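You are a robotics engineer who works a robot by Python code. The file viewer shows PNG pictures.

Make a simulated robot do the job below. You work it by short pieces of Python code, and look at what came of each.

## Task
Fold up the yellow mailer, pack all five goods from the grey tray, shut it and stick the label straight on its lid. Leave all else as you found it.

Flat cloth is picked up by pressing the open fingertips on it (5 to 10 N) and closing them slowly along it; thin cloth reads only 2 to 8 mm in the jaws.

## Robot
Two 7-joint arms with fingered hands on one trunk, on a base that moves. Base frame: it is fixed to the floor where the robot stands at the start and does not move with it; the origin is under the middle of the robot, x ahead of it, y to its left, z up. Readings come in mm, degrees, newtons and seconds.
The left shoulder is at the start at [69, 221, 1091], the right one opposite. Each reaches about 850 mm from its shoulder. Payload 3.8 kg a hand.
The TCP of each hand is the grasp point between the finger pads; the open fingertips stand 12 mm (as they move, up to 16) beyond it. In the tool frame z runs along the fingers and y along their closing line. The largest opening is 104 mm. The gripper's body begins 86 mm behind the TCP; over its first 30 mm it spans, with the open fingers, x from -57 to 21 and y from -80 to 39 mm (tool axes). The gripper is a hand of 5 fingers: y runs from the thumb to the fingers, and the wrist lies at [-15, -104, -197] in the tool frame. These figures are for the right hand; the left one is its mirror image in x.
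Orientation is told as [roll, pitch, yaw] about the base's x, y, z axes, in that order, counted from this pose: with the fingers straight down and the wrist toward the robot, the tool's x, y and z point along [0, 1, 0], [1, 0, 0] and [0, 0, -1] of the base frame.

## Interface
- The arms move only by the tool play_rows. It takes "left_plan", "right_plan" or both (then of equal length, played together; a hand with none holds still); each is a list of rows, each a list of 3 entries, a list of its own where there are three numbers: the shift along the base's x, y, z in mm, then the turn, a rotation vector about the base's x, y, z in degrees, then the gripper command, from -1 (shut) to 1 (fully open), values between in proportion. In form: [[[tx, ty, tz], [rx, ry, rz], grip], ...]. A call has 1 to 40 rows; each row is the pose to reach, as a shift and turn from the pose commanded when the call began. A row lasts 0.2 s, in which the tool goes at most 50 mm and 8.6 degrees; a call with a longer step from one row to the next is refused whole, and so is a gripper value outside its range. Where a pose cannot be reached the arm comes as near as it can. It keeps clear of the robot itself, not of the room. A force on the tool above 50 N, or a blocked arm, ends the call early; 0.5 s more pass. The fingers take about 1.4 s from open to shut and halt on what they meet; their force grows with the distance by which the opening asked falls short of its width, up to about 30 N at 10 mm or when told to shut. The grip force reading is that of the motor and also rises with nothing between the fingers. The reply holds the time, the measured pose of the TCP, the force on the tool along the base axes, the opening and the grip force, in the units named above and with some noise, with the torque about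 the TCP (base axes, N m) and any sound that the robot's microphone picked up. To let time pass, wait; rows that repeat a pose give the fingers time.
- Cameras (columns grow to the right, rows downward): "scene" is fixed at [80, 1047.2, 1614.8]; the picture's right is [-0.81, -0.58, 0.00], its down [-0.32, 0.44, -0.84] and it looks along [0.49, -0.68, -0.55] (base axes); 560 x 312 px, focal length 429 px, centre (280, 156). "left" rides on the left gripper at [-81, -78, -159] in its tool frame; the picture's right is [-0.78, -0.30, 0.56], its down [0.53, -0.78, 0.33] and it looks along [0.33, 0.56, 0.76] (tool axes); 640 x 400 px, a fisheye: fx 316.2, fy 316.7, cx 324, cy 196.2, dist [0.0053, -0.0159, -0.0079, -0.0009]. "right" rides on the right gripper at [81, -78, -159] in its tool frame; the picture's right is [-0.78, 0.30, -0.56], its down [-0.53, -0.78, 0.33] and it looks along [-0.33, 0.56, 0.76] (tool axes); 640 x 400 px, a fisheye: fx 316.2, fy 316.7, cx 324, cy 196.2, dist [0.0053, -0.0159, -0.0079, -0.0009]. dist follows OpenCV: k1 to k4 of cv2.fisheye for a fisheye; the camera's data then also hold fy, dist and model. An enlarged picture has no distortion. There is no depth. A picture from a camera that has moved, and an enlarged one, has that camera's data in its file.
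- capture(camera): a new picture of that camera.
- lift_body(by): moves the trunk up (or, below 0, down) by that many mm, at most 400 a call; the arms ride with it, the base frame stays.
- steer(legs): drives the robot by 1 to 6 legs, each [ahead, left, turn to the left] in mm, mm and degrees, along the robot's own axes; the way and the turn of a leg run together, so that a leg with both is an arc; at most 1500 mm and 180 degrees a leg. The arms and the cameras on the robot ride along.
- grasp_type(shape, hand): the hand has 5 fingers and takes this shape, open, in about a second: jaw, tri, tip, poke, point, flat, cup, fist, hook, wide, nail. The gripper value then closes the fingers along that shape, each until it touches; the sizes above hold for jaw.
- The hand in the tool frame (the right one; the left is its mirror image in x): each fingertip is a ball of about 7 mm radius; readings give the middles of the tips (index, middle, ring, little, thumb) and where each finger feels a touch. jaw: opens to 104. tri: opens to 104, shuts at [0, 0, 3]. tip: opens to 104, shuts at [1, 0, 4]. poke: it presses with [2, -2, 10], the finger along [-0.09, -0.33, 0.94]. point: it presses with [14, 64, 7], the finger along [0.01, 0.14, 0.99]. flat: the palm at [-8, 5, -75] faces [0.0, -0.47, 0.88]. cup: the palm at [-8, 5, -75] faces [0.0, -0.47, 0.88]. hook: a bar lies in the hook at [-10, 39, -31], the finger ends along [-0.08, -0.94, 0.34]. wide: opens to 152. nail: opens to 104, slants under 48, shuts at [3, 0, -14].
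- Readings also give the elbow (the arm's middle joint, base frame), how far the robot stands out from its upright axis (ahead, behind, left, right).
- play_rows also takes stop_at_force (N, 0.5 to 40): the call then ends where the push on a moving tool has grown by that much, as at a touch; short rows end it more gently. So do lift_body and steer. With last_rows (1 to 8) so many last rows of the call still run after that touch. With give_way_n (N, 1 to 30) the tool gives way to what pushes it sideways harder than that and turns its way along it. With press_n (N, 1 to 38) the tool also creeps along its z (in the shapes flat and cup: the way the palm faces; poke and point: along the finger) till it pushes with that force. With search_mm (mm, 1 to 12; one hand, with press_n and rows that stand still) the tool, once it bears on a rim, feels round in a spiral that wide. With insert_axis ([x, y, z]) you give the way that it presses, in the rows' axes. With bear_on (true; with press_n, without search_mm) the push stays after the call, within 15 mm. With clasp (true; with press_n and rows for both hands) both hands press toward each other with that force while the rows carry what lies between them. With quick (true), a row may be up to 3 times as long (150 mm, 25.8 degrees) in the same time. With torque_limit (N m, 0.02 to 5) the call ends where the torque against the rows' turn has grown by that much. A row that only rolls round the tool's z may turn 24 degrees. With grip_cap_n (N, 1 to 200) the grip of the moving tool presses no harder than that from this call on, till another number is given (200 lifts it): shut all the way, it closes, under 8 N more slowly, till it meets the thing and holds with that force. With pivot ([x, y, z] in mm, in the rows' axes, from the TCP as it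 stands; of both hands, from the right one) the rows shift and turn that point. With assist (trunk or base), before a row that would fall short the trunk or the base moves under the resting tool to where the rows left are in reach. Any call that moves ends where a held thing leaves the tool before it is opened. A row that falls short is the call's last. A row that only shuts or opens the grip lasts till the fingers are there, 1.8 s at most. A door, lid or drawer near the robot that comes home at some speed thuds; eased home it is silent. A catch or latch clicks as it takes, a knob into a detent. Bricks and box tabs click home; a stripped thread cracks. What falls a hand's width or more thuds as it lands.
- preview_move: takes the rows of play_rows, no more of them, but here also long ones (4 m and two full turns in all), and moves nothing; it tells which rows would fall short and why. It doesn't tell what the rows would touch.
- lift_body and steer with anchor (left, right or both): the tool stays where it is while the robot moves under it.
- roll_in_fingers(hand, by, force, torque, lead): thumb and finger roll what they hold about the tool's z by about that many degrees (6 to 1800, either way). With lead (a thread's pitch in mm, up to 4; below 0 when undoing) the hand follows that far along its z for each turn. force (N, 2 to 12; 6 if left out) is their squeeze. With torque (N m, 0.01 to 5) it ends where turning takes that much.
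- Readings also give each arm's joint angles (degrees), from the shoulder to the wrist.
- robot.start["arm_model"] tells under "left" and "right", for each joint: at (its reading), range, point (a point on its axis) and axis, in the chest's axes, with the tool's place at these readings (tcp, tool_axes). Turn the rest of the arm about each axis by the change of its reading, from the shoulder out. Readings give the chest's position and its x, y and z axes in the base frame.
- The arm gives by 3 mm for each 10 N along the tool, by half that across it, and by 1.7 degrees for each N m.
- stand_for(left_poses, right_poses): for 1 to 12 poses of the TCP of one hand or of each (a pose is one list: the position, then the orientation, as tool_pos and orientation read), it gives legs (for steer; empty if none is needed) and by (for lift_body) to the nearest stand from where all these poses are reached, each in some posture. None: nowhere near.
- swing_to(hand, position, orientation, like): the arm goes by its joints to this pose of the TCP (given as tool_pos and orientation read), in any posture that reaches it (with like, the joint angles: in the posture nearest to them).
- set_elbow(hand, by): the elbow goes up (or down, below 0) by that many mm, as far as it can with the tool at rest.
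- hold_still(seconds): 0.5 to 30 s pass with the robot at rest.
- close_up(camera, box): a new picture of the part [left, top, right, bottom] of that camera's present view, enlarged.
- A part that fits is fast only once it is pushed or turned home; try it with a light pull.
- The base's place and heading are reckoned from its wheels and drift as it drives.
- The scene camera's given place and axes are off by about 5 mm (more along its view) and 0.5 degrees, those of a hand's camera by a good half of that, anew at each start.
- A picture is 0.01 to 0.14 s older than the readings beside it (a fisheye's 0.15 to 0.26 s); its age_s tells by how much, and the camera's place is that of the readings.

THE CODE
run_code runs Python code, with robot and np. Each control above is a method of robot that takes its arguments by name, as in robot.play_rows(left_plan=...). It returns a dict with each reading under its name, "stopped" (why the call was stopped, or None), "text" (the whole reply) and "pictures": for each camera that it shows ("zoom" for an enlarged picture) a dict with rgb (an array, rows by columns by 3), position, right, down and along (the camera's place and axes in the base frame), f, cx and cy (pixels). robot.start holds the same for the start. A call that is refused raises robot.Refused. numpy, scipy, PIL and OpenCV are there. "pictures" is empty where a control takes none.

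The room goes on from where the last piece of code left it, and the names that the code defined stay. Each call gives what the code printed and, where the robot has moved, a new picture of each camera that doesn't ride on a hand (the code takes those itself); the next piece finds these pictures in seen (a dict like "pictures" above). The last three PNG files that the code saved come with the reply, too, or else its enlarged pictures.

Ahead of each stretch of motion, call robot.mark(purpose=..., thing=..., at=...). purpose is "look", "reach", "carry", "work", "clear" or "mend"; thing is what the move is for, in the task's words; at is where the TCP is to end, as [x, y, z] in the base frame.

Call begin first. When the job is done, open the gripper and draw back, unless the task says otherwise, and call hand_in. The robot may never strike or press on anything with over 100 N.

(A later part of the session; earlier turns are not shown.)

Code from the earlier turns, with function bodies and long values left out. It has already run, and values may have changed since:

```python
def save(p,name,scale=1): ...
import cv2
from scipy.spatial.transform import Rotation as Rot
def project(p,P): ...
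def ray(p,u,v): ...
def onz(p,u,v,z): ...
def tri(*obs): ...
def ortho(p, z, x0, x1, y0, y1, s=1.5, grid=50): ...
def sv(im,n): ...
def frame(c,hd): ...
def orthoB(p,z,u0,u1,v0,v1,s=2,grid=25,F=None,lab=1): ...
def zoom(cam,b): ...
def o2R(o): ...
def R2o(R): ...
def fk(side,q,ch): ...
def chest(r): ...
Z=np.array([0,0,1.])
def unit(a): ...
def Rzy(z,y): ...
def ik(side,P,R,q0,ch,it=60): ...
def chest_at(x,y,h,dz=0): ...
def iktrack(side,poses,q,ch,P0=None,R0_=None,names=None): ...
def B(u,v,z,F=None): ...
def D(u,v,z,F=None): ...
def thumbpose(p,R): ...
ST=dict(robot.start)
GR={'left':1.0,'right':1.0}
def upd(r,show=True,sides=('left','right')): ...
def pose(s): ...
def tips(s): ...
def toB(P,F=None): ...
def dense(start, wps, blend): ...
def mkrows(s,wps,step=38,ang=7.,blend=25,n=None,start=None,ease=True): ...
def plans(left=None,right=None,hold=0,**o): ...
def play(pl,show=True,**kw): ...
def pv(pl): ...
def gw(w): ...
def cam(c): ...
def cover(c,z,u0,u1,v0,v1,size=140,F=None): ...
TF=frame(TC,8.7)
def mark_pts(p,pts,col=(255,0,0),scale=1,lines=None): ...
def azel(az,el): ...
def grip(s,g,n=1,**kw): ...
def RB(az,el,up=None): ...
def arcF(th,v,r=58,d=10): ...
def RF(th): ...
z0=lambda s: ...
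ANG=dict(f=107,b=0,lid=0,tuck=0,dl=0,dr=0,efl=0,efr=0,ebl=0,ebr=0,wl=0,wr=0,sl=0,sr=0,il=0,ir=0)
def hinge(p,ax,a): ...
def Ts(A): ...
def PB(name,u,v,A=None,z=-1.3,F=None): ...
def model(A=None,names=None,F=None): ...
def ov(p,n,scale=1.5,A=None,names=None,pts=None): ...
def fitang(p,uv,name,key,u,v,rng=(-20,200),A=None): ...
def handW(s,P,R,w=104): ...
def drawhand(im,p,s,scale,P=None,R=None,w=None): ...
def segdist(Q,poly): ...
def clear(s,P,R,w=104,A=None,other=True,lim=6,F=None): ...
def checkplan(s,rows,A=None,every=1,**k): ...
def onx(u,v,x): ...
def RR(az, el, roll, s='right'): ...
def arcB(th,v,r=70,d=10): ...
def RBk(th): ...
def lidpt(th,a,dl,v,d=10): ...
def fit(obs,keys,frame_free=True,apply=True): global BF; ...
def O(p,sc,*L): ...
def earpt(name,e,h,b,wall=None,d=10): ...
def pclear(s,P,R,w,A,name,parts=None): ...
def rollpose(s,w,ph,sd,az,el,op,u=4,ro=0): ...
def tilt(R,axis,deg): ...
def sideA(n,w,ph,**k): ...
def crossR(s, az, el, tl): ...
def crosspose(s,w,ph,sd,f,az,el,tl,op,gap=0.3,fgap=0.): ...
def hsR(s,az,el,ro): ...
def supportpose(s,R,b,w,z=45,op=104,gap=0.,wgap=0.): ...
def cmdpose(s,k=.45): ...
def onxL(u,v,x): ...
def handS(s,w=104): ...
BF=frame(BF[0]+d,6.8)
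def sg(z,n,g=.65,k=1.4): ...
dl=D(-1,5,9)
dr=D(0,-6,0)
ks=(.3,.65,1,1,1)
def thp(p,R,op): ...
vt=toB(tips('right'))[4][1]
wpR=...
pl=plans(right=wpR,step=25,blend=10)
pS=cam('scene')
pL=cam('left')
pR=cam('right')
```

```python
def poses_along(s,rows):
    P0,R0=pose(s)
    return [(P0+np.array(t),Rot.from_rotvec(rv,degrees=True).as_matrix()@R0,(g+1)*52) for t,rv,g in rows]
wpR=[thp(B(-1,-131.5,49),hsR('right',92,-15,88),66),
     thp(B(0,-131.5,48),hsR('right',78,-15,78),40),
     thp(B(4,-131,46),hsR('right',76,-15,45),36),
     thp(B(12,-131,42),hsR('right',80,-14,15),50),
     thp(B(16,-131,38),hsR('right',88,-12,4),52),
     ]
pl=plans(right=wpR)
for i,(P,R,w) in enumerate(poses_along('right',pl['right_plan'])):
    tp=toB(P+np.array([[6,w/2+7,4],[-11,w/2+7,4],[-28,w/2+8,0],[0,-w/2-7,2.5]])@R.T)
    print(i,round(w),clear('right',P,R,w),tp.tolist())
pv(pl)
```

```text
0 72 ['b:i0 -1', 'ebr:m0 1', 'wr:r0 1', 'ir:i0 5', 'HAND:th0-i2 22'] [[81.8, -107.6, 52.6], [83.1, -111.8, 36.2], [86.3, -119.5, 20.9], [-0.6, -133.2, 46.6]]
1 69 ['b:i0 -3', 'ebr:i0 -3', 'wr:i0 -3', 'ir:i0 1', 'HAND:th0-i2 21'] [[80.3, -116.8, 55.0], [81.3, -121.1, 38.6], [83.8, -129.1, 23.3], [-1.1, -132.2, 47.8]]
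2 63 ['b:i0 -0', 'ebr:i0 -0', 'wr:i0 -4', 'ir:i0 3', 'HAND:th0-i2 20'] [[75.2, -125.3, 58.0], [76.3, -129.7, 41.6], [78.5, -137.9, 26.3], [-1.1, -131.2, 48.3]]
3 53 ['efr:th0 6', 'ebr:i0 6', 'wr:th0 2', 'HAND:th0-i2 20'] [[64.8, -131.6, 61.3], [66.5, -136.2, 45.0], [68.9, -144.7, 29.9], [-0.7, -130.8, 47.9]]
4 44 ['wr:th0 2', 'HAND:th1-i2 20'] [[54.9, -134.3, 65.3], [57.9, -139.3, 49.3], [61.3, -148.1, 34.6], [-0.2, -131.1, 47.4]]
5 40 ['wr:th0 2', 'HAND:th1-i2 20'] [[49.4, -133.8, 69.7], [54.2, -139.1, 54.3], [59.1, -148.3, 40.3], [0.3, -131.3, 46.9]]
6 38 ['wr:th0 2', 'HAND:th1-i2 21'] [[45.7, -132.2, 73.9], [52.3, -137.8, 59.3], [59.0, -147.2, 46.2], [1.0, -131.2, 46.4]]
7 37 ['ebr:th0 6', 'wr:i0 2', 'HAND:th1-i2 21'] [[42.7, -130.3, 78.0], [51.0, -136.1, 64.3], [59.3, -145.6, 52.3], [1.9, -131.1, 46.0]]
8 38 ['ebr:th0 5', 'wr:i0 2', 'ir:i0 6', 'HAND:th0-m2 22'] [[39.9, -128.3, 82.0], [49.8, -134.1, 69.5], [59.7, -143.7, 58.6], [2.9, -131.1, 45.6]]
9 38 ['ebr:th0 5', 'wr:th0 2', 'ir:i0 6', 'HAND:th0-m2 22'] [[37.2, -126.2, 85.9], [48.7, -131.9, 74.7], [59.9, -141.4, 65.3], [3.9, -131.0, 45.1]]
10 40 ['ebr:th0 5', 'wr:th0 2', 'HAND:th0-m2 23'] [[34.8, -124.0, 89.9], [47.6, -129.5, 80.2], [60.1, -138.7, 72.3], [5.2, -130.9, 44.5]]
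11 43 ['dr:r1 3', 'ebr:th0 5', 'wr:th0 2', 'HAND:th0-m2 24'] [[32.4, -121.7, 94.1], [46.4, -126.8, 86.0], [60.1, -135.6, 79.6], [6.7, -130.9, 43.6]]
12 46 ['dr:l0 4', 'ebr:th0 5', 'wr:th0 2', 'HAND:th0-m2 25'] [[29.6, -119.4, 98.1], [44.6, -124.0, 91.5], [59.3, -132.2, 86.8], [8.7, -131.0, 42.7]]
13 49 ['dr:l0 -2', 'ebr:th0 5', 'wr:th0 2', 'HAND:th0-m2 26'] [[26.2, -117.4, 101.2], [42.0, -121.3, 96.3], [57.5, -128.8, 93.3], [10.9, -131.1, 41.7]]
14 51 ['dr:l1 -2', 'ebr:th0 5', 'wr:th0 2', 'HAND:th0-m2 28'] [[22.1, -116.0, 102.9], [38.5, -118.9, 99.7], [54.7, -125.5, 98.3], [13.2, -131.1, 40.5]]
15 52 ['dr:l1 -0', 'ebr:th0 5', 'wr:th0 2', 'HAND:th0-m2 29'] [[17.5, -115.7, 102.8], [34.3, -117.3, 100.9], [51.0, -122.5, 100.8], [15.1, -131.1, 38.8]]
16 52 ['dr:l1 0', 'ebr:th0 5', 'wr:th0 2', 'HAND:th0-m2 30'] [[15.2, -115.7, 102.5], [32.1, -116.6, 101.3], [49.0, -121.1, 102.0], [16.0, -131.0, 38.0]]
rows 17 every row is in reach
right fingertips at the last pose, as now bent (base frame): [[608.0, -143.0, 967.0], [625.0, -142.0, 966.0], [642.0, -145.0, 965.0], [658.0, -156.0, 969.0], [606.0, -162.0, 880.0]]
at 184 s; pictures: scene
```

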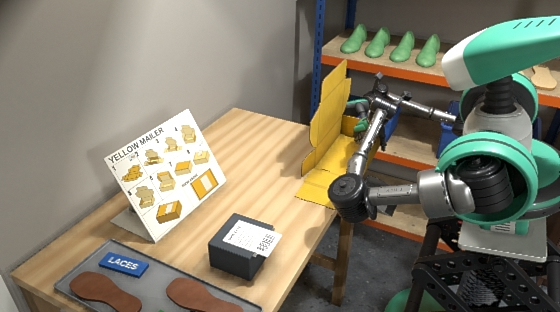

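```python
wpR=[thp(B(-1,-132,49),hsR('right',88,-15,90),74),
     thp(B(-1,-131.5,49),hsR('right',74,-15,80),54),
     thp(B(1,-131,48),hsR('right',73,-15,48),38),
     thp(B(5,-131,46),hsR('right',76,-17,14),40),
     thp(B(8,-131,44),hsR('right',86,-20,2),40),
     ]
pl=plans(right=wpR,ang=8)
def report(s,rows,A=None,other=True):
    sx=1 if s=='right' else -1
    for i,(P,R,w) in enumerate(poses_along(s,rows)):
        tp=toB(P+np.array([[6*sx,w/2+7,4],[-11*sx,w/2+7,4],[0,-w/2-7,2.5]])@R.T)
        print(i,round(w),clear(s,P,R,w,A,other),np.round(tp).astype(int).tolist())
report('right',pl['right_plan'])
pv(pl)
```

```text
0 74 ['b:i0 0', 'ebr:m0 2', 'wr:r0 3', 'ir:i0 6', 'HAND:th0-i2 22'] [[84, -108, 52], [85, -113, 36], [-1, -134, 47]]
1 74 ['b:i0 3', 'ebr:i0 3', 'wr:i0 1', 'HAND:th0-i2 21'] [[86, -119, 53], [86, -124, 37], [-1, -133, 48]]
2 72 ['wr:th0 3', 'HAND:th0-i2 20'] [[84, -130, 56], [85, -135, 39], [-1, -132, 48]]
3 64 ['wr:th0 2', 'HAND:th0-i2 20'] [[76, -138, 60], [77, -143, 44], [-1, -131, 49]]
4 55 ['wr:th0 3', 'HAND:th1-i2 20'] [[65, -141, 67], [67, -146, 51], [-1, -131, 48]]
5 49 ['wr:th0 3', 'HAND:th1-i2 19'] [[56, -139, 73], [61, -145, 58], [-1, -131, 47]]
6 45 ['wr:th0 3', 'HAND:th1-i2 20'] [[50, -136, 78], [56, -142, 64], [0, -131, 47]]
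7 42 ['wr:th0 2', 'HAND:th1-i2 20'] [[43, -132, 83], [52, -139, 69], [0, -131, 47]]
8 40 ['wr:th0 2', 'HAND:th1-i2 21'] [[38, -129, 86], [48, -136, 74], [1, -131, 47]]
9 39 ['ebr:th0 6', 'wr:th0 2', 'HAND:th0-m2 21'] [[32, -126, 90], [44, -132, 79], [1, -131, 46]]
10 39 ['ebr:th0 6', 'wr:th0 2', 'HAND:th0-m2 22'] [[28, -123, 92], [41, -129, 84], [2, -131, 46]]
11 39 ['ebr:th0 5', 'wr:th0 2', 'HAND:th0-m2 22'] [[23, -120, 95], [37, -126, 88], [3, -131, 46]]
12 40 ['ebr:th0 5', 'wr:th0 2', 'HAND:th0-m2 23'] [[18, -117, 96], [33, -122, 92], [4, -131, 46]]
13 40 ['ebr:th0 5', 'wr:th0 2', 'HAND:th0-m2 24'] [[12, -114, 96], [29, -118, 94], [6, -131, 45]]
14 40 ['ebr:th0 5', 'wr:th0 2', 'HAND:th0-m2 24'] [[8, -112, 95], [24, -114, 94], [7, -131, 44]]
15 40 ['ebr:th0 5', 'wr:th0 2', 'HAND:i0-i3 24'] [[5, -111, 94], [22, -112, 94], [8, -131, 44]]
rows 16 every row is in reach
right fingertips at the last pose, as now bent (base frame): [[597.0, -136.0, 964.0], [614.0, -135.0, 963.0], [632.0, -139.0, 964.0], [647.0, -150.0, 970.0], [599.0, -167.0, 880.0]]
at 184 s; pictures: scene
```

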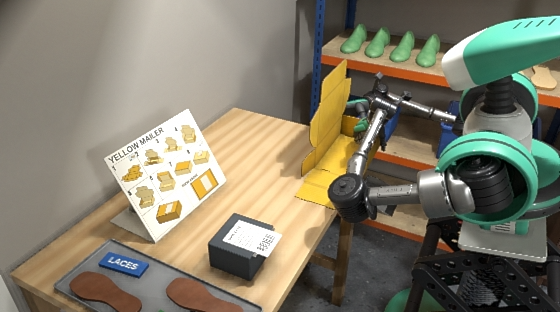

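```python
zL=zoom('left',[170,70,410,260]); zR=zoom('right',[150,160,390,400])
print(zL['rgb'].shape,zR['rgb'].shape)
def sgo(p,n,A=None,names=None,g=.65,k=1.5,pts=None):
    q=dict(p); q['rgb']=np.clip((p['rgb']/255.)**g*255,0,255).astype(np.uint8)
    sv(mark_pts(q,pts,scale=k,lines=model(A,names)),n)
sgo(zL,'a.png',names=['wr','sr','ir','f']); sgo(zR,'b.png',names=['wr','sr','ir','b']); sg(zL,'c.png',k=1.5)
```

```text
(640, 640, 3) (640, 640, 3)
at 184 s; pictures: a.png, b.png, c.png
```

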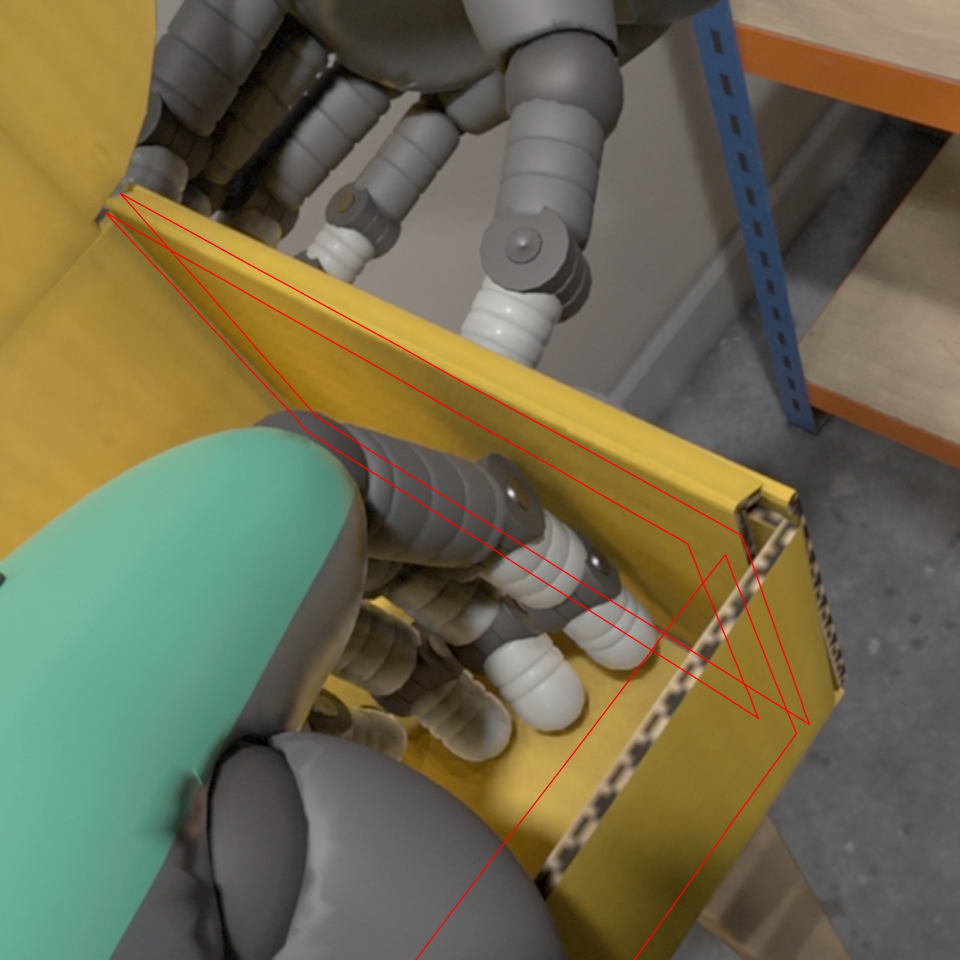

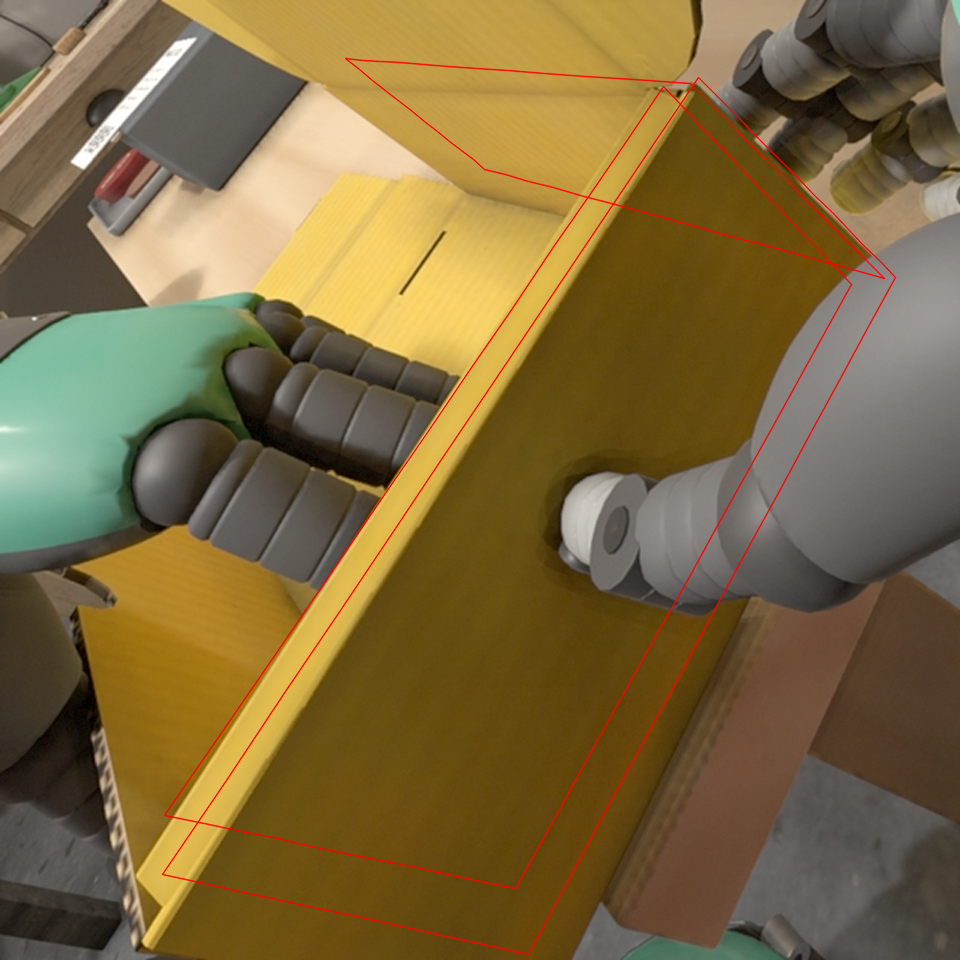

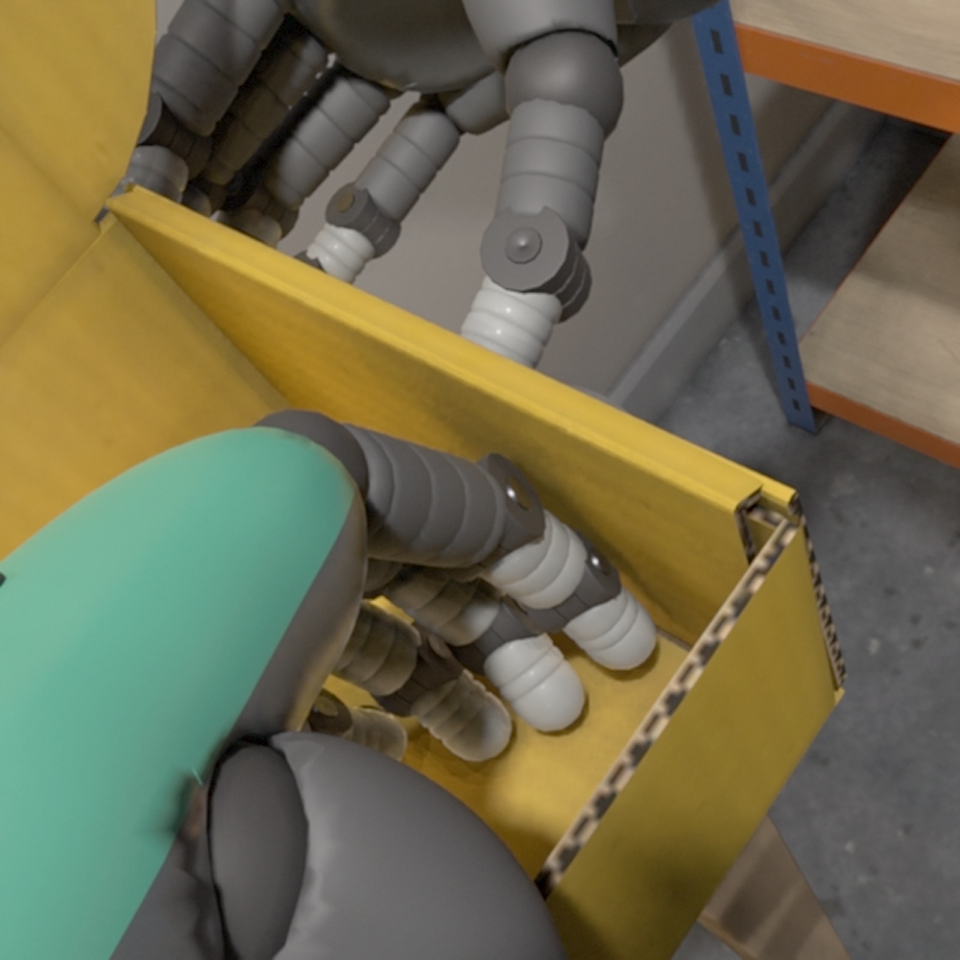

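```python
k=1.5
for nm,a,b in [('strip in front',(737,510),(138,878)),('outer top front',(797,495),(148,945)),('outer top back',(135,186),(697,85)),('strip in back',(107,203),(655,88))]:
    X,e=tri((zL,a[0]/k,a[1]/k),(zR,b[0]/k,b[1]/k)); print(nm,toB(X),e)
obs=O(zL,k,('wr',-75.5,-196,797,497,-1.3),('wr',75.5,-196,135,188,-1.3),('wr',-75.5,-120,843,690,-1.3),('ir',-71,-202,738,511,-1.3),('ir',71,-202,107,205,-1.3))+O(zR,k,('wr',-75.5,-196,148,945,-1.3),('wr',75.5,-196,697,85,-1.3),('ir',-71,-202,139,880,-1.3),('ir',71,-202,655,90,-1.3))
fit(obs,['wr','sr'])
ANG['ir']=180-ANG['sr']
for nm,a,b in [('strip in front',(737,510),(138,878)),('outer top front',(797,495),(148,945)),('outer top back',(135,186),(697,85)),('strip in back',(107,203),(655,88))]:
    X,e=tri((zL,a[0]/k,a[1]/k),(zR,b[0]/k,b[1]/k)); print(nm,toB(X),e)
for s in ('left','right'): print(s,toB(tips(s)))
sgo(zL,'a.png',names=['wr','sr','ir','f']); sgo(zR,'b.png',names=['wr','sr','ir','b'])
```

```text
strip in front [ -75.2 -121.4   78.9] [0.5, 0.5]
outer top front [ -79.  -128.5   75.5] [0.3, 0.3]
outer top back [  73.  -122.5   75.4] [0.1, 0.1]
strip in back [  69.2 -115.5   79. ] [0.1, 0.1]
frame [570.4 -40.8   9.4] {'wr': np.float64(90.9), 'sr': np.float64(48.3)} res mm [0.4 1.6 1.7 1.9 2.6 1.9 1.4 1.6 1.2]
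strip in front [ -71.7 -112.4   78.9] [0.5, 0.5]
outer top front [ -75.8 -119.3   75.5] [0.3, 0.3]
outer top back [  76.3 -120.2   75.4] [0.1, 0.1]
strip in back [  72.9 -113.    79. ] [0.1, 0.1]
left [[ -36.5 -103.4   18.2]
 [ -29.9  -87.8   13.5]
 [ -20.   -74.7   11.6]
 [  -6.1  -60.3   17.5]
 [ -94.5  -53.9   22. ]]
right [[  85.9 -100.6   51.5]
 [  87.5 -105.7   35. ]
 [  90.1 -113.9   19.2]
 [  96.9 -128.3    8.7]
 [   1.6 -127.2   49.2]]
at 184 s; pictures: a.png, b.png
```

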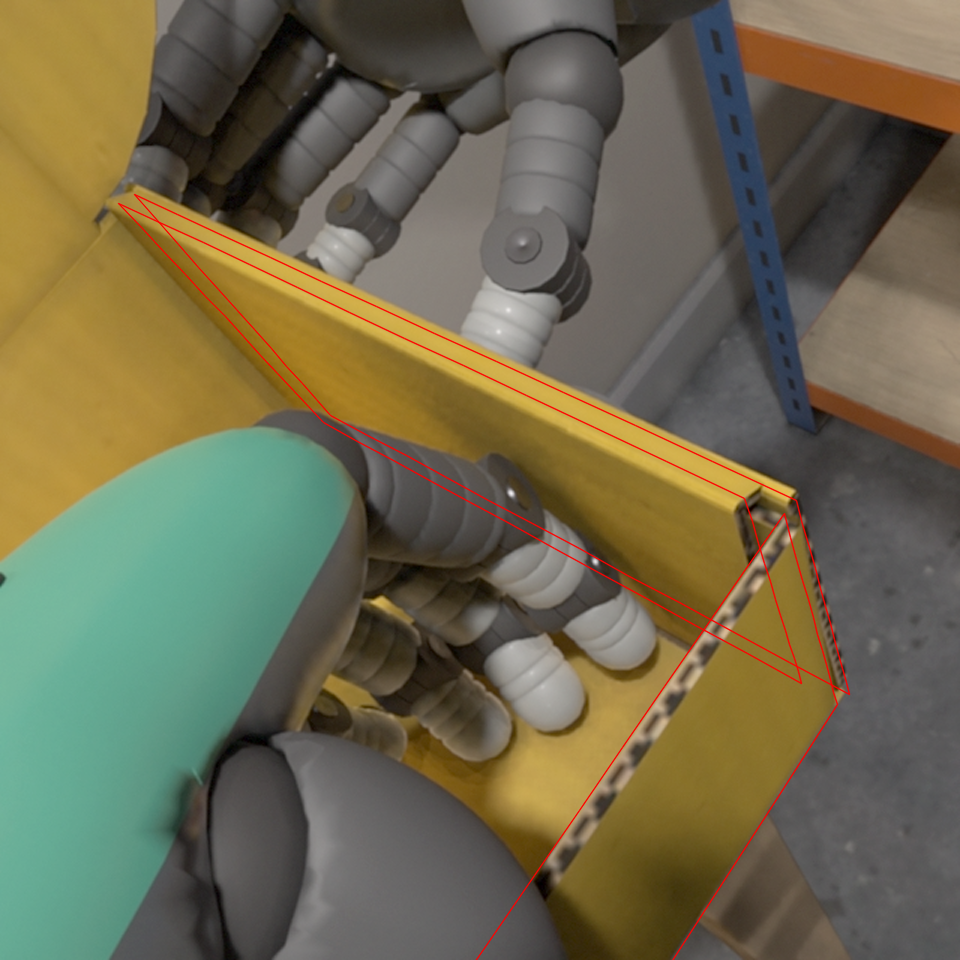

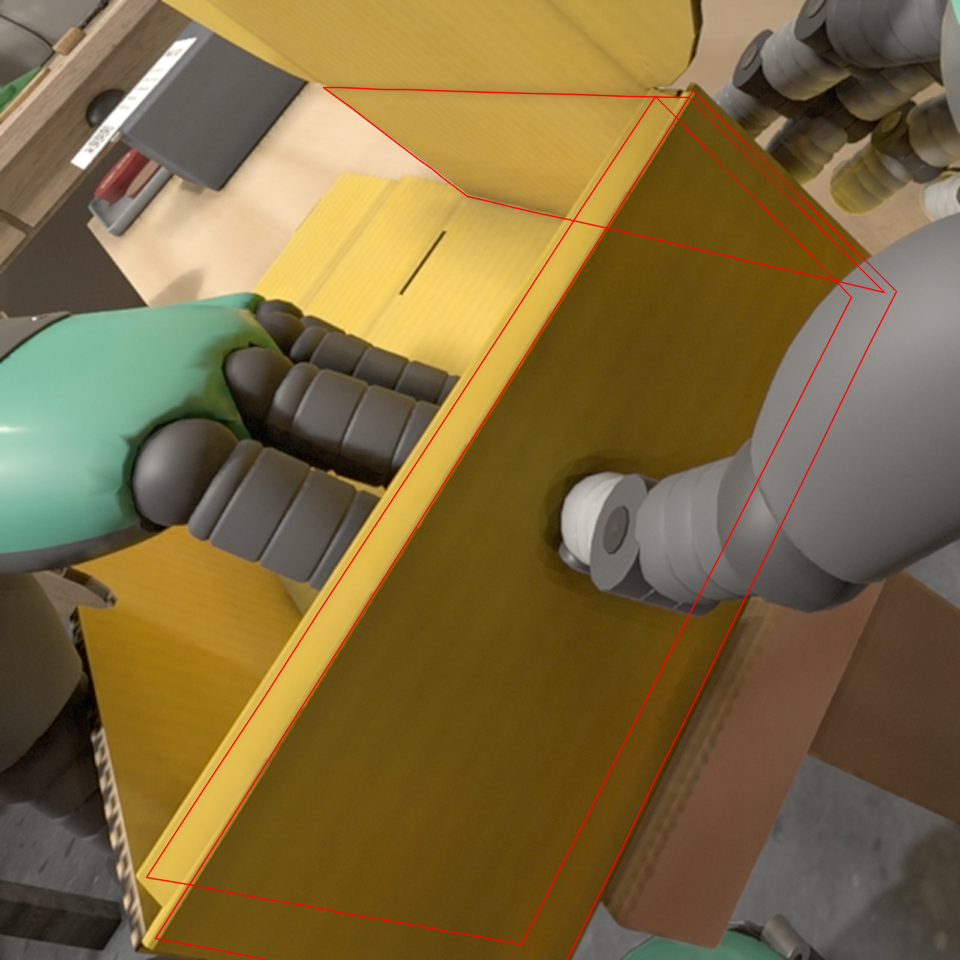

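```python
ANG.update(wr=90.5,sr=62,ir=118)
wpR=[thp(B(2,-127,49),hsR('right',86,-15,90),74),
     thp(B(2,-127,49),hsR('right',72,-15,80),54),
     thp(B(4,-126.7,48),hsR('right',71,-15,48),38),
     thp(B(8,-126.5,46),hsR('right',75,-15,14),40),
     thp(B(11,-126.5,43),hsR('right',87,-15.5,1),40),
     ]
pl=plans(right=wpR,ang=8,start=cmdpose('right'))
report('right',pl['right_plan'])
robot.mark(purpose='work',thing='right inner wall of the mailer',at=wpR[-1][0].tolist())
r=play(pl)
for s in ('left','right'): print(s,toB(tips(s)))
pL=cam('left');pR=cam('right'); sg(pL,'a.png');sg(pR,'b.png')
```

```text
0 74 ['b:i0 4', 'efr:th0 5', 'ebr:th0 3', 'wr:th0 0', 'ir:th0 5', 'HAND:th0-i2 22'] [[88, -107, 52], [89, -112, 36], [2, -128, 47]]
1 74 ['efr:th0 5', 'ebr:th0 4', 'wr:th0 1', 'ir:th0 6', 'HAND:th0-i2 22'] [[89, -120, 53], [90, -124, 37], [2, -129, 48]]
2 71 ['efr:th0 5', 'ebr:th0 4', 'wr:th0 1', 'ir:th0 6', 'HAND:th0-i2 22'] [[87, -131, 56], [87, -136, 39], [2, -129, 48]]
3 63 ['efr:th0 5', 'ebr:th0 3', 'wr:th0 0', 'ir:th0 6', 'HAND:th0-i2 22'] [[77, -140, 61], [78, -144, 45], [2, -129, 48]]
4 54 ['efr:th0 6', 'ebr:th0 4', 'wr:th0 1', 'HAND:th1-i2 23'] [[66, -141, 68], [69, -146, 52], [2, -129, 48]]
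5 49 ['efr:th0 6', 'ebr:th0 4', 'wr:th0 1', 'HAND:th1-i2 23'] [[58, -139, 74], [63, -144, 59], [2, -129, 47]]
6 45 ['ebr:th0 4', 'wr:th0 1', 'HAND:th1-i2 23'] [[52, -135, 79], [58, -141, 65], [3, -129, 47]]
7 41 ['ebr:th0 4', 'wr:th0 1', 'HAND:th1-i2 23'] [[46, -132, 83], [54, -138, 70], [4, -129, 47]]
8 40 ['ebr:th0 3', 'wr:th0 1', 'HAND:th1-i2 24'] [[40, -128, 87], [50, -135, 75], [4, -129, 47]]
9 39 ['ebr:th0 3', 'wr:th0 1', 'HAND:th1-i2 25'] [[35, -125, 90], [47, -132, 80], [5, -129, 46]]
10 39 ['ebr:th0 3', 'wr:th0 1', 'ir:th0 6', 'HAND:th0-m2 25'] [[30, -122, 93], [43, -128, 85], [6, -129, 46]]
11 40 ['ebr:th0 3', 'wr:th0 1', 'ir:th0 6', 'HAND:th0-m2 25'] [[25, -119, 95], [40, -125, 89], [7, -129, 46]]
12 40 ['ebr:th0 3', 'wr:th0 1', 'ir:th0 6', 'HAND:th0-m2 26'] [[20, -116, 97], [35, -121, 92], [8, -129, 45]]
13 40 ['ebr:th0 3', 'wr:th0 1', 'ir:th0 6', 'HAND:th0-m2 27'] [[14, -114, 97], [31, -118, 94], [9, -129, 44]]
14 40 ['ebr:th0 3', 'wr:th0 1', 'ir:th0 6', 'HAND:th0-m2 27'] [[10, -113, 95], [26, -115, 94], [11, -129, 43]]
15 40 ['ebr:th0 3', 'wr:th0 0', 'ir:th0 6', 'HAND:i0-i3 26'] [[7, -113, 95], [24, -114, 94], [11, -129, 43]]
t 187.9 stopped: None | right joints allow a turn about the tool's z of: [250.0, -80.0]
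  L [517.3, -126.6, 874.8] [-18.7, 4.4, -26.5] F [-4.0, 4.1, 2.0] w 58.8 g 0.0 elb [402. 288. 965.] q [74, 8, -72, 107, 49, -78, 62]
     left_touch [None, [8.6, 56.6, -5.3], None, None, [1.6, -36.3, -51.0]]
  R [603.4, -160.8, 923.4] [2.8, -75.1, 93.2] F [2.6, -4.3, 0.1] w 42.1 g 0.0 elb [ 319. -309.  840.] q [26, 23, 16, 80, 133, -100, -73]
     right_touch [None, None, None, None, [5.7, -35.3, 11.7]]
left [[ -40.4 -101.9   16.9]
 [ -31.7  -89.8   11. ]
 [ -22.6  -76.5   10.1]
 [  -8.5  -62.3   15.9]
 [ -97.2  -55.    21.3]]
right [[   8.3 -113.1   94.9]
 [  24.8 -113.9   94.9]
 [  41.2 -118.3   96. ]
 [  55.9 -130.8  100.8]
 [  10.1 -129.4   38.5]]
at 188 s; pictures: scene, a.png, b.png
```

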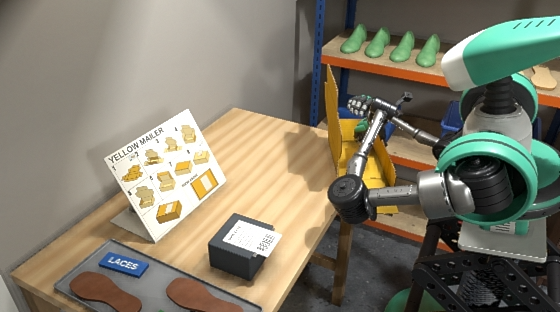

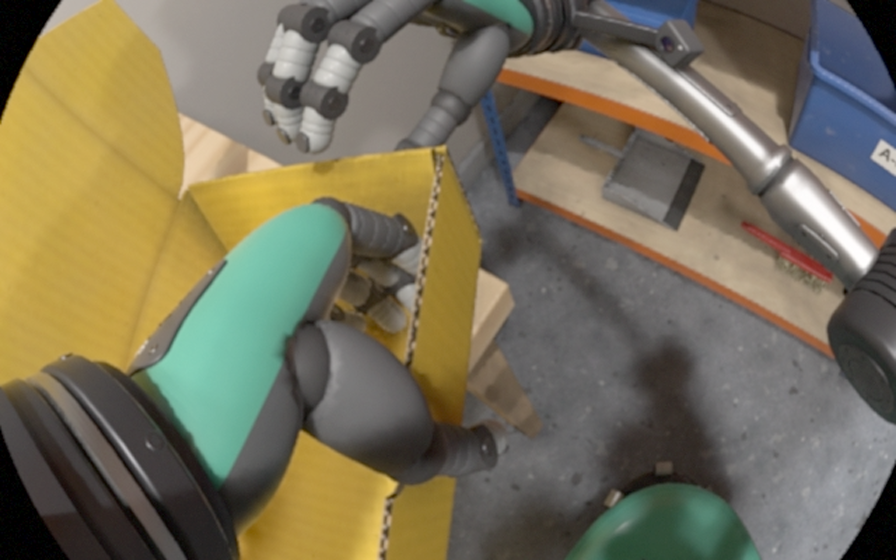

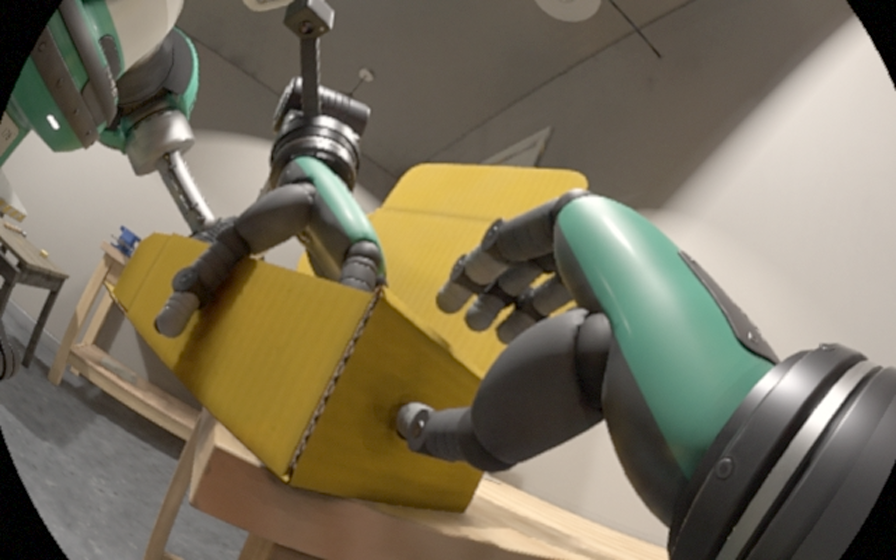

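```python
zL=zoom('left',[110,60,390,300]); zR=zoom('right',[60,140,380,400]); zS=zoom('scene',[290,50,430,230])
sg(zL,'a.png',k=1.5); sg(zR,'b.png',k=1.5); sg(zS,'c.png',k=1.5,g=.8)
```

```text
at 188 s; pictures: a.png, b.png, c.png
```

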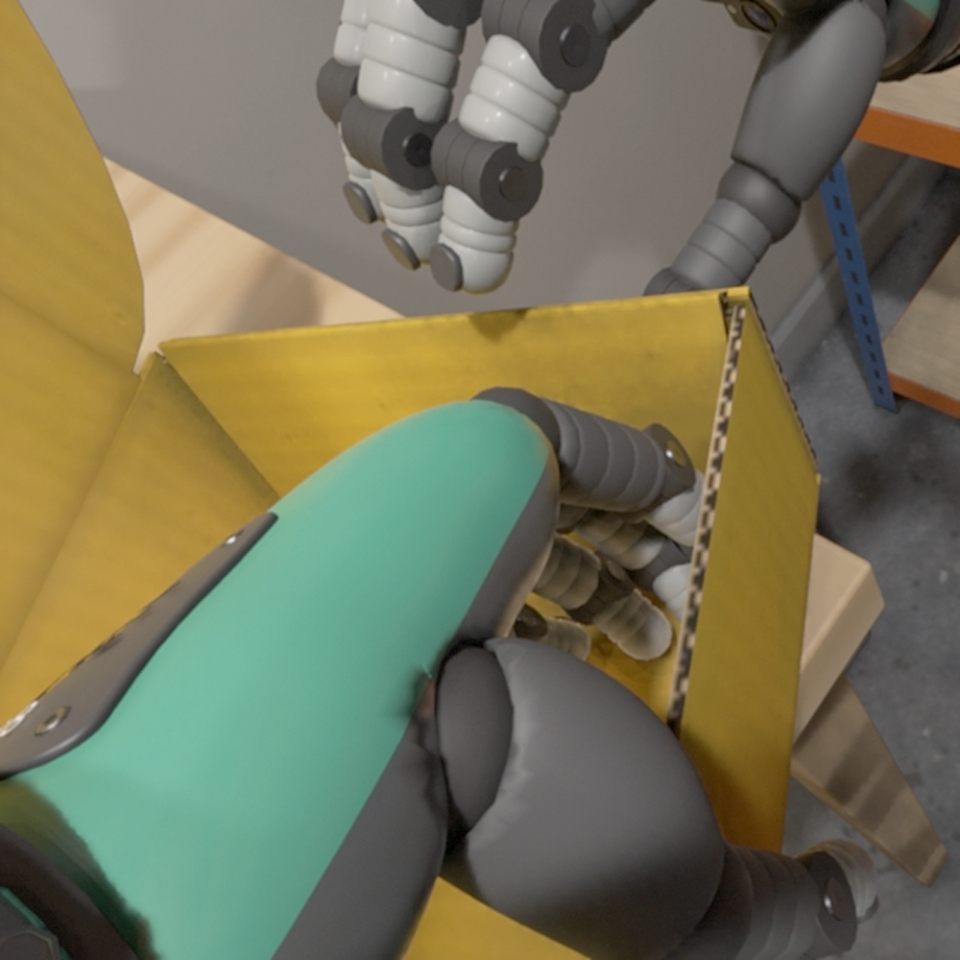

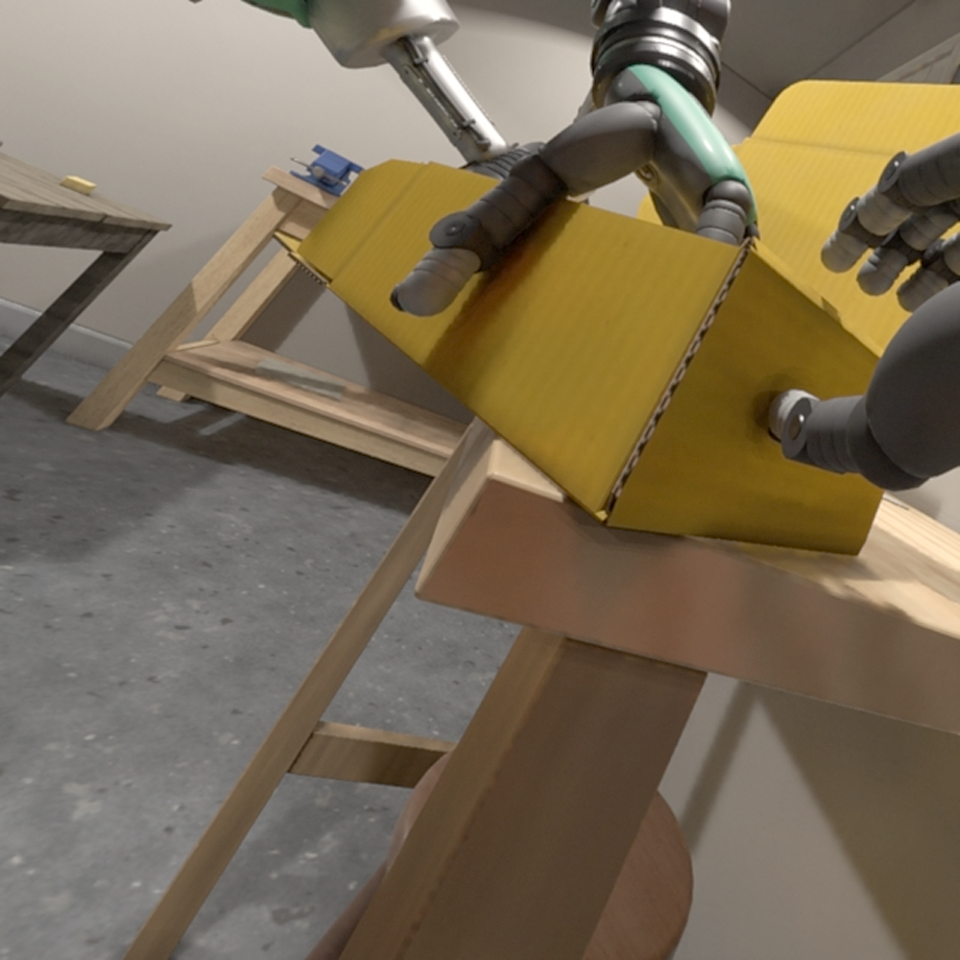

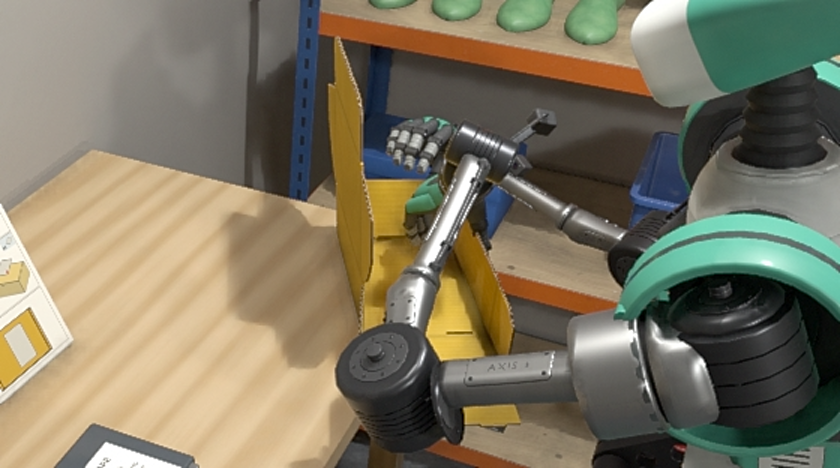

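```python
k=1.5
X,e=tri((zL,747/k,291/k),(zR,752/k,240/k)); print('outer top front',X,e)
X,e=tri((zL,819/k,478/k),(zR,607/k,522/k)); print('outer bottom front',X,e)
BFprev=BF
BF=frame((540,-50),38)
obs=O(zL,k,('wr',-75.5,-196,747,292,-1.3),('wr',-75.5,-120,819,478,-1.3),('ir',-71,-202,721,293,-1.3),('ir',71,-202,160,346,-1.3),('b',149.5,-110,137,374,0))+O(zR,k,('wr',-75.5,-196,752,241,-1.3),('wr',-75.5,-120,607,522,-1.3),('wr',75.5,-120,858,552,-2),('f',-74.5,117,330,283,-2))
fit(obs,['wr','sr','b'])
for s in ('left','right'): print(s,toB(tips(s)))
sgo(zL,'a.png'); sgo(zR,'b.png'); sgo(zS,'c.png',g=.8)
print('table corner in BF',toB(TF[0]+Z*851), 'centre in TF',toB(B(0,0,0),TF))
```

```text
outer top front [ 561.36251395 -182.1167851   928.36007297] [0.2, 0.2]
outer bottom front [ 563.9935018  -182.94925111  848.02612187] [0.3, 0.3]
frame [548.3 -44.   38.2] {'wr': np.float64(92.5), 'sr': np.float64(33.3), 'b': np.float64(81.6)} res mm [0.5 3.2 0.5 0.5 1.  0.3 5.2 1.4 2.6]
left [[-65.2 -81.1  16.9]
 [-51.7 -74.6  11. ]
 [-37.4 -67.3  10.1]
 [-18.1 -61.7  15.9]
 [-92.3 -12.6  21.3]]
right [[ -27.8 -114.3   94.9]
 [ -13.8 -122.9   94.9]
 [  -1.5 -134.7   96. ]
 [   5.4 -152.7  100.8]
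 [ -34.1 -129.5   38.5]]
table corner in BF [-89.  -94.   -2.5] centre in TF [ 31.3 125.6   0. ]
at 188 s; pictures: a.png, b.png, c.png
```

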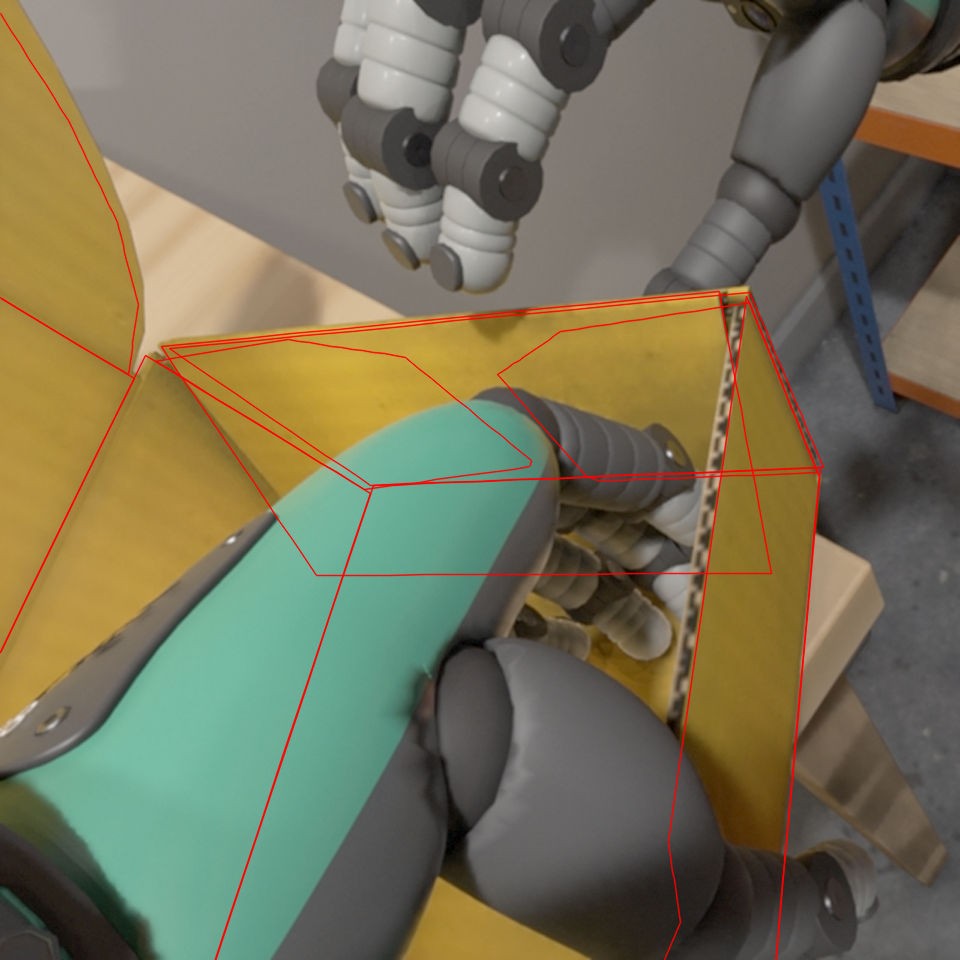

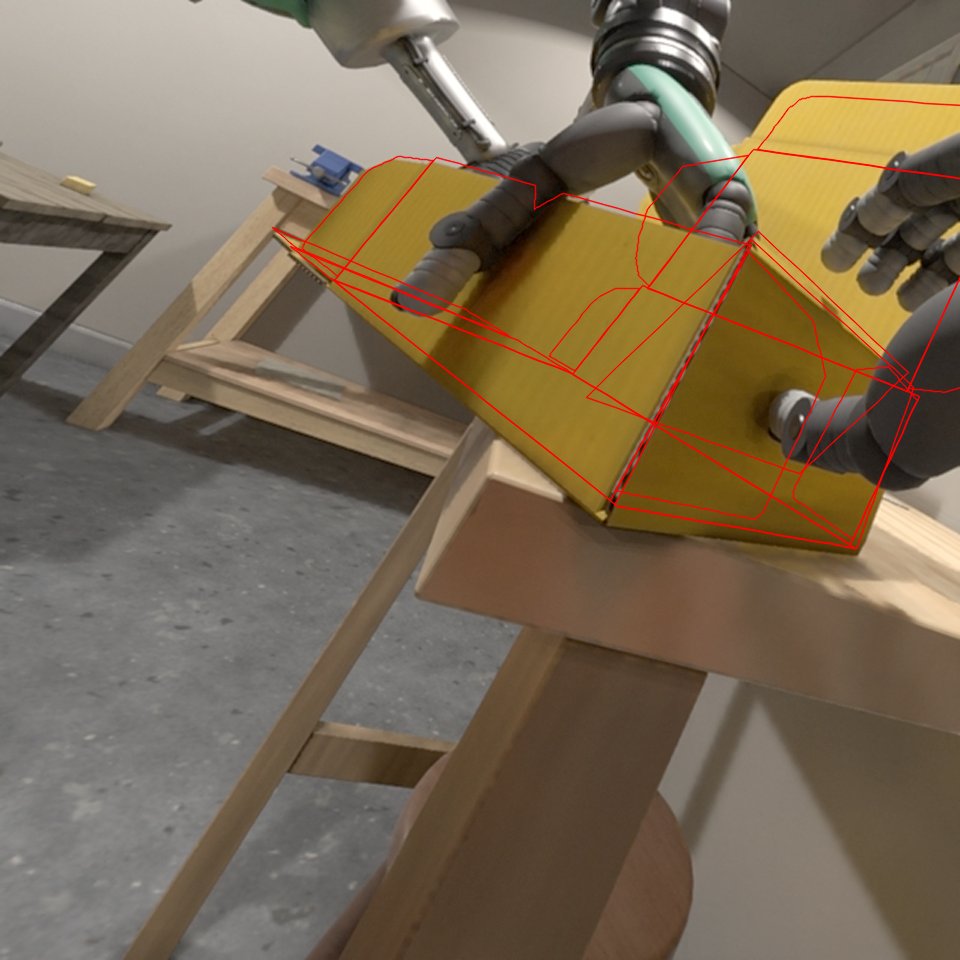

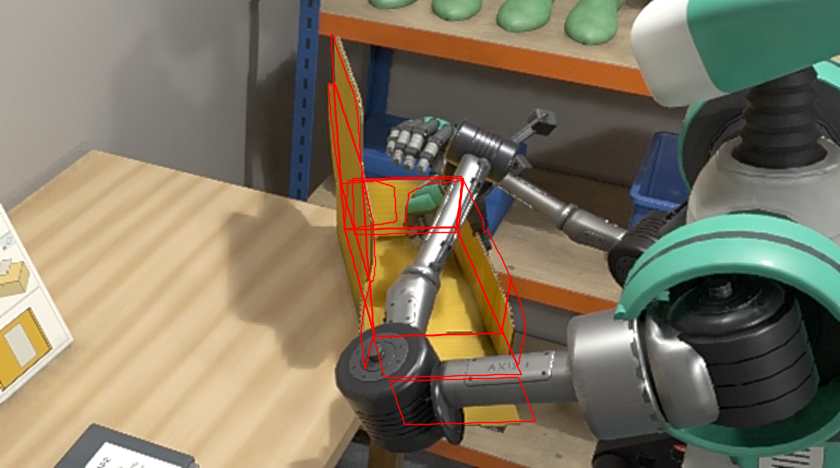

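```python
ANG.update(ir=125)
for s in ('left','right'):
    P,R=pose(s); print(s,'TCP',toB(P),'axes',np.round(np.array([[R[:,i]@BF[1],R[:,i]@BF[2],R[2,i]] for i in range(3)]),2).tolist())
    for t in ST[s+'_touch']:
        if t: print('  touch',toB(P+R@np.array(t)))
    print('  ',clear(s,P,R,ST[s+'_width']))
print('edge',toB(PB('ir',-28,-202,z=-2.6)),toB(PB('sr',-28,-202,z=-2.6)),toB(PB('sr',-28,-196,z=-2.6)))
def fpose(p,R,op,s='right',f=0):
    sx=1 if s=='right' else -1
    ref=np.array([[6*sx,op/2+7,4],[-11*sx,op/2+7,4]])[f]
    return (p-R@ref,R,gw(op))
R1=hsR('right',86,-16,0)
w1=fpose(B(-22,-112.5,92),R1,40); w2=fpose(B(-22,-112.5,82),R1,40)
print(toB(w1[0]+R1@np.array([0,-29,2.5])))
Af=dict(ANG,wr=90,sr=90,ir=90)
PL,RL=pose('left')
for yaw in (0,15,29):
  for u in (-62,-56,-50):
    R=Rot.from_euler('z',yaw,degrees=True).as_matrix()@RL
    v=-80
    while pclear('left',fpose(B(u,v,17),R,58,'left')[0],R,58,Af,'ir',('i','m','r','l'))>0: v-=.5
    w=fpose(B(u,v,17),R,58,'left')
    print(yaw,u,v,clear('left',w[0],R,58,Af,other=(w2[0],R1,40)))
```

```text
left TCP [-75.4 -45.8  21.3] axes [[0.85, 0.43, -0.32], [0.43, -0.9, -0.08], [-0.32, -0.07, -0.94]]
  touch [-42.3 -92.8  19.2]
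  touch [-73.2  -8.8  71.7]
   ['base:r0 2', 'f:th3 -11', 'ir:i0 1', 'TABLE:r0 5', 'HAND:m2-th0 28']
right TCP [ -28.9 -125.9   69.9] axes [[-0.85, 0.53, 0.01], [0.15, 0.21, 0.97], [0.51, 0.82, -0.26]]
  touch [ -32.9 -120.7   32.9]
   ['efr:th0 4', 'wr:th0 3', 'HAND:th0-m2 28']
edge [ -28.  -112.    79.9] [ -28.  -114.3   80.3] [ -28.  -117.8   75.4]
[ -17.2 -129.8   38.6]
0 -62 -97.5 ['base:r0 2', 'f:th2 -10', 'efr:i2 3', 'wr:i2 6', 'ir:i2 -0', 'TABLE:r0 5', 'HAND:m3-i0 10']
0 -56 -97.5 ['base:r0 2', 'f:th2 -12', 'efr:i2 3', 'wr:i2 6', 'ir:i2 -0', 'TABLE:r0 5', 'HAND:m3-i0 8']
0 -50 -97.5 ['base:r0 2', 'f:th1 -10', 'efr:i2 3', 'wr:i2 6', 'ir:i2 -0', 'TABLE:r0 5', 'HAND:i3-i0 6']
15 -62 -100.5 ['base:r0 2', 'f:th3 -3', 'efr:i2 3', 'wr:i2 6', 'ir:i2 -0', 'TABLE:r0 5', 'HAND:m3-i0 15']
15 -56 -100.5 ['base:r0 2', 'f:th3 -6', 'efr:i2 3', 'wr:i2 6', 'ir:i2 -0', 'TABLE:r0 5', 'HAND:i3-i0 11']
15 -50 -100.5 ['base:r0 2', 'f:th3 -10', 'efr:i2 3', 'wr:i2 6', 'ir:i2 -0', 'TABLE:r0 5', 'HAND:i3-i0 7']
29 -62 -103.0 ['base:r0 2', 'f:i0 4', 'efr:i2 3', 'wr:i2 6', 'ir:i2 -0', 'TABLE:r0 5', 'HAND:i3-i0 18']
29 -56 -103.0 ['base:r0 2', 'f:th3 3', 'efr:i2 3', 'wr:i2 6', 'ir:i2 -0', 'TABLE:r0 5', 'HAND:i3-i0 13']
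29 -50 -103.0 ['base:r0 2', 'f:th3 -1', 'efr:i2 3', 'wr:i2 6', 'ir:i2 -0', 'TABLE:r0 5', 'HAND:i3-i0 9']
at 188 s; pictures: none, as the robot has not moved
```

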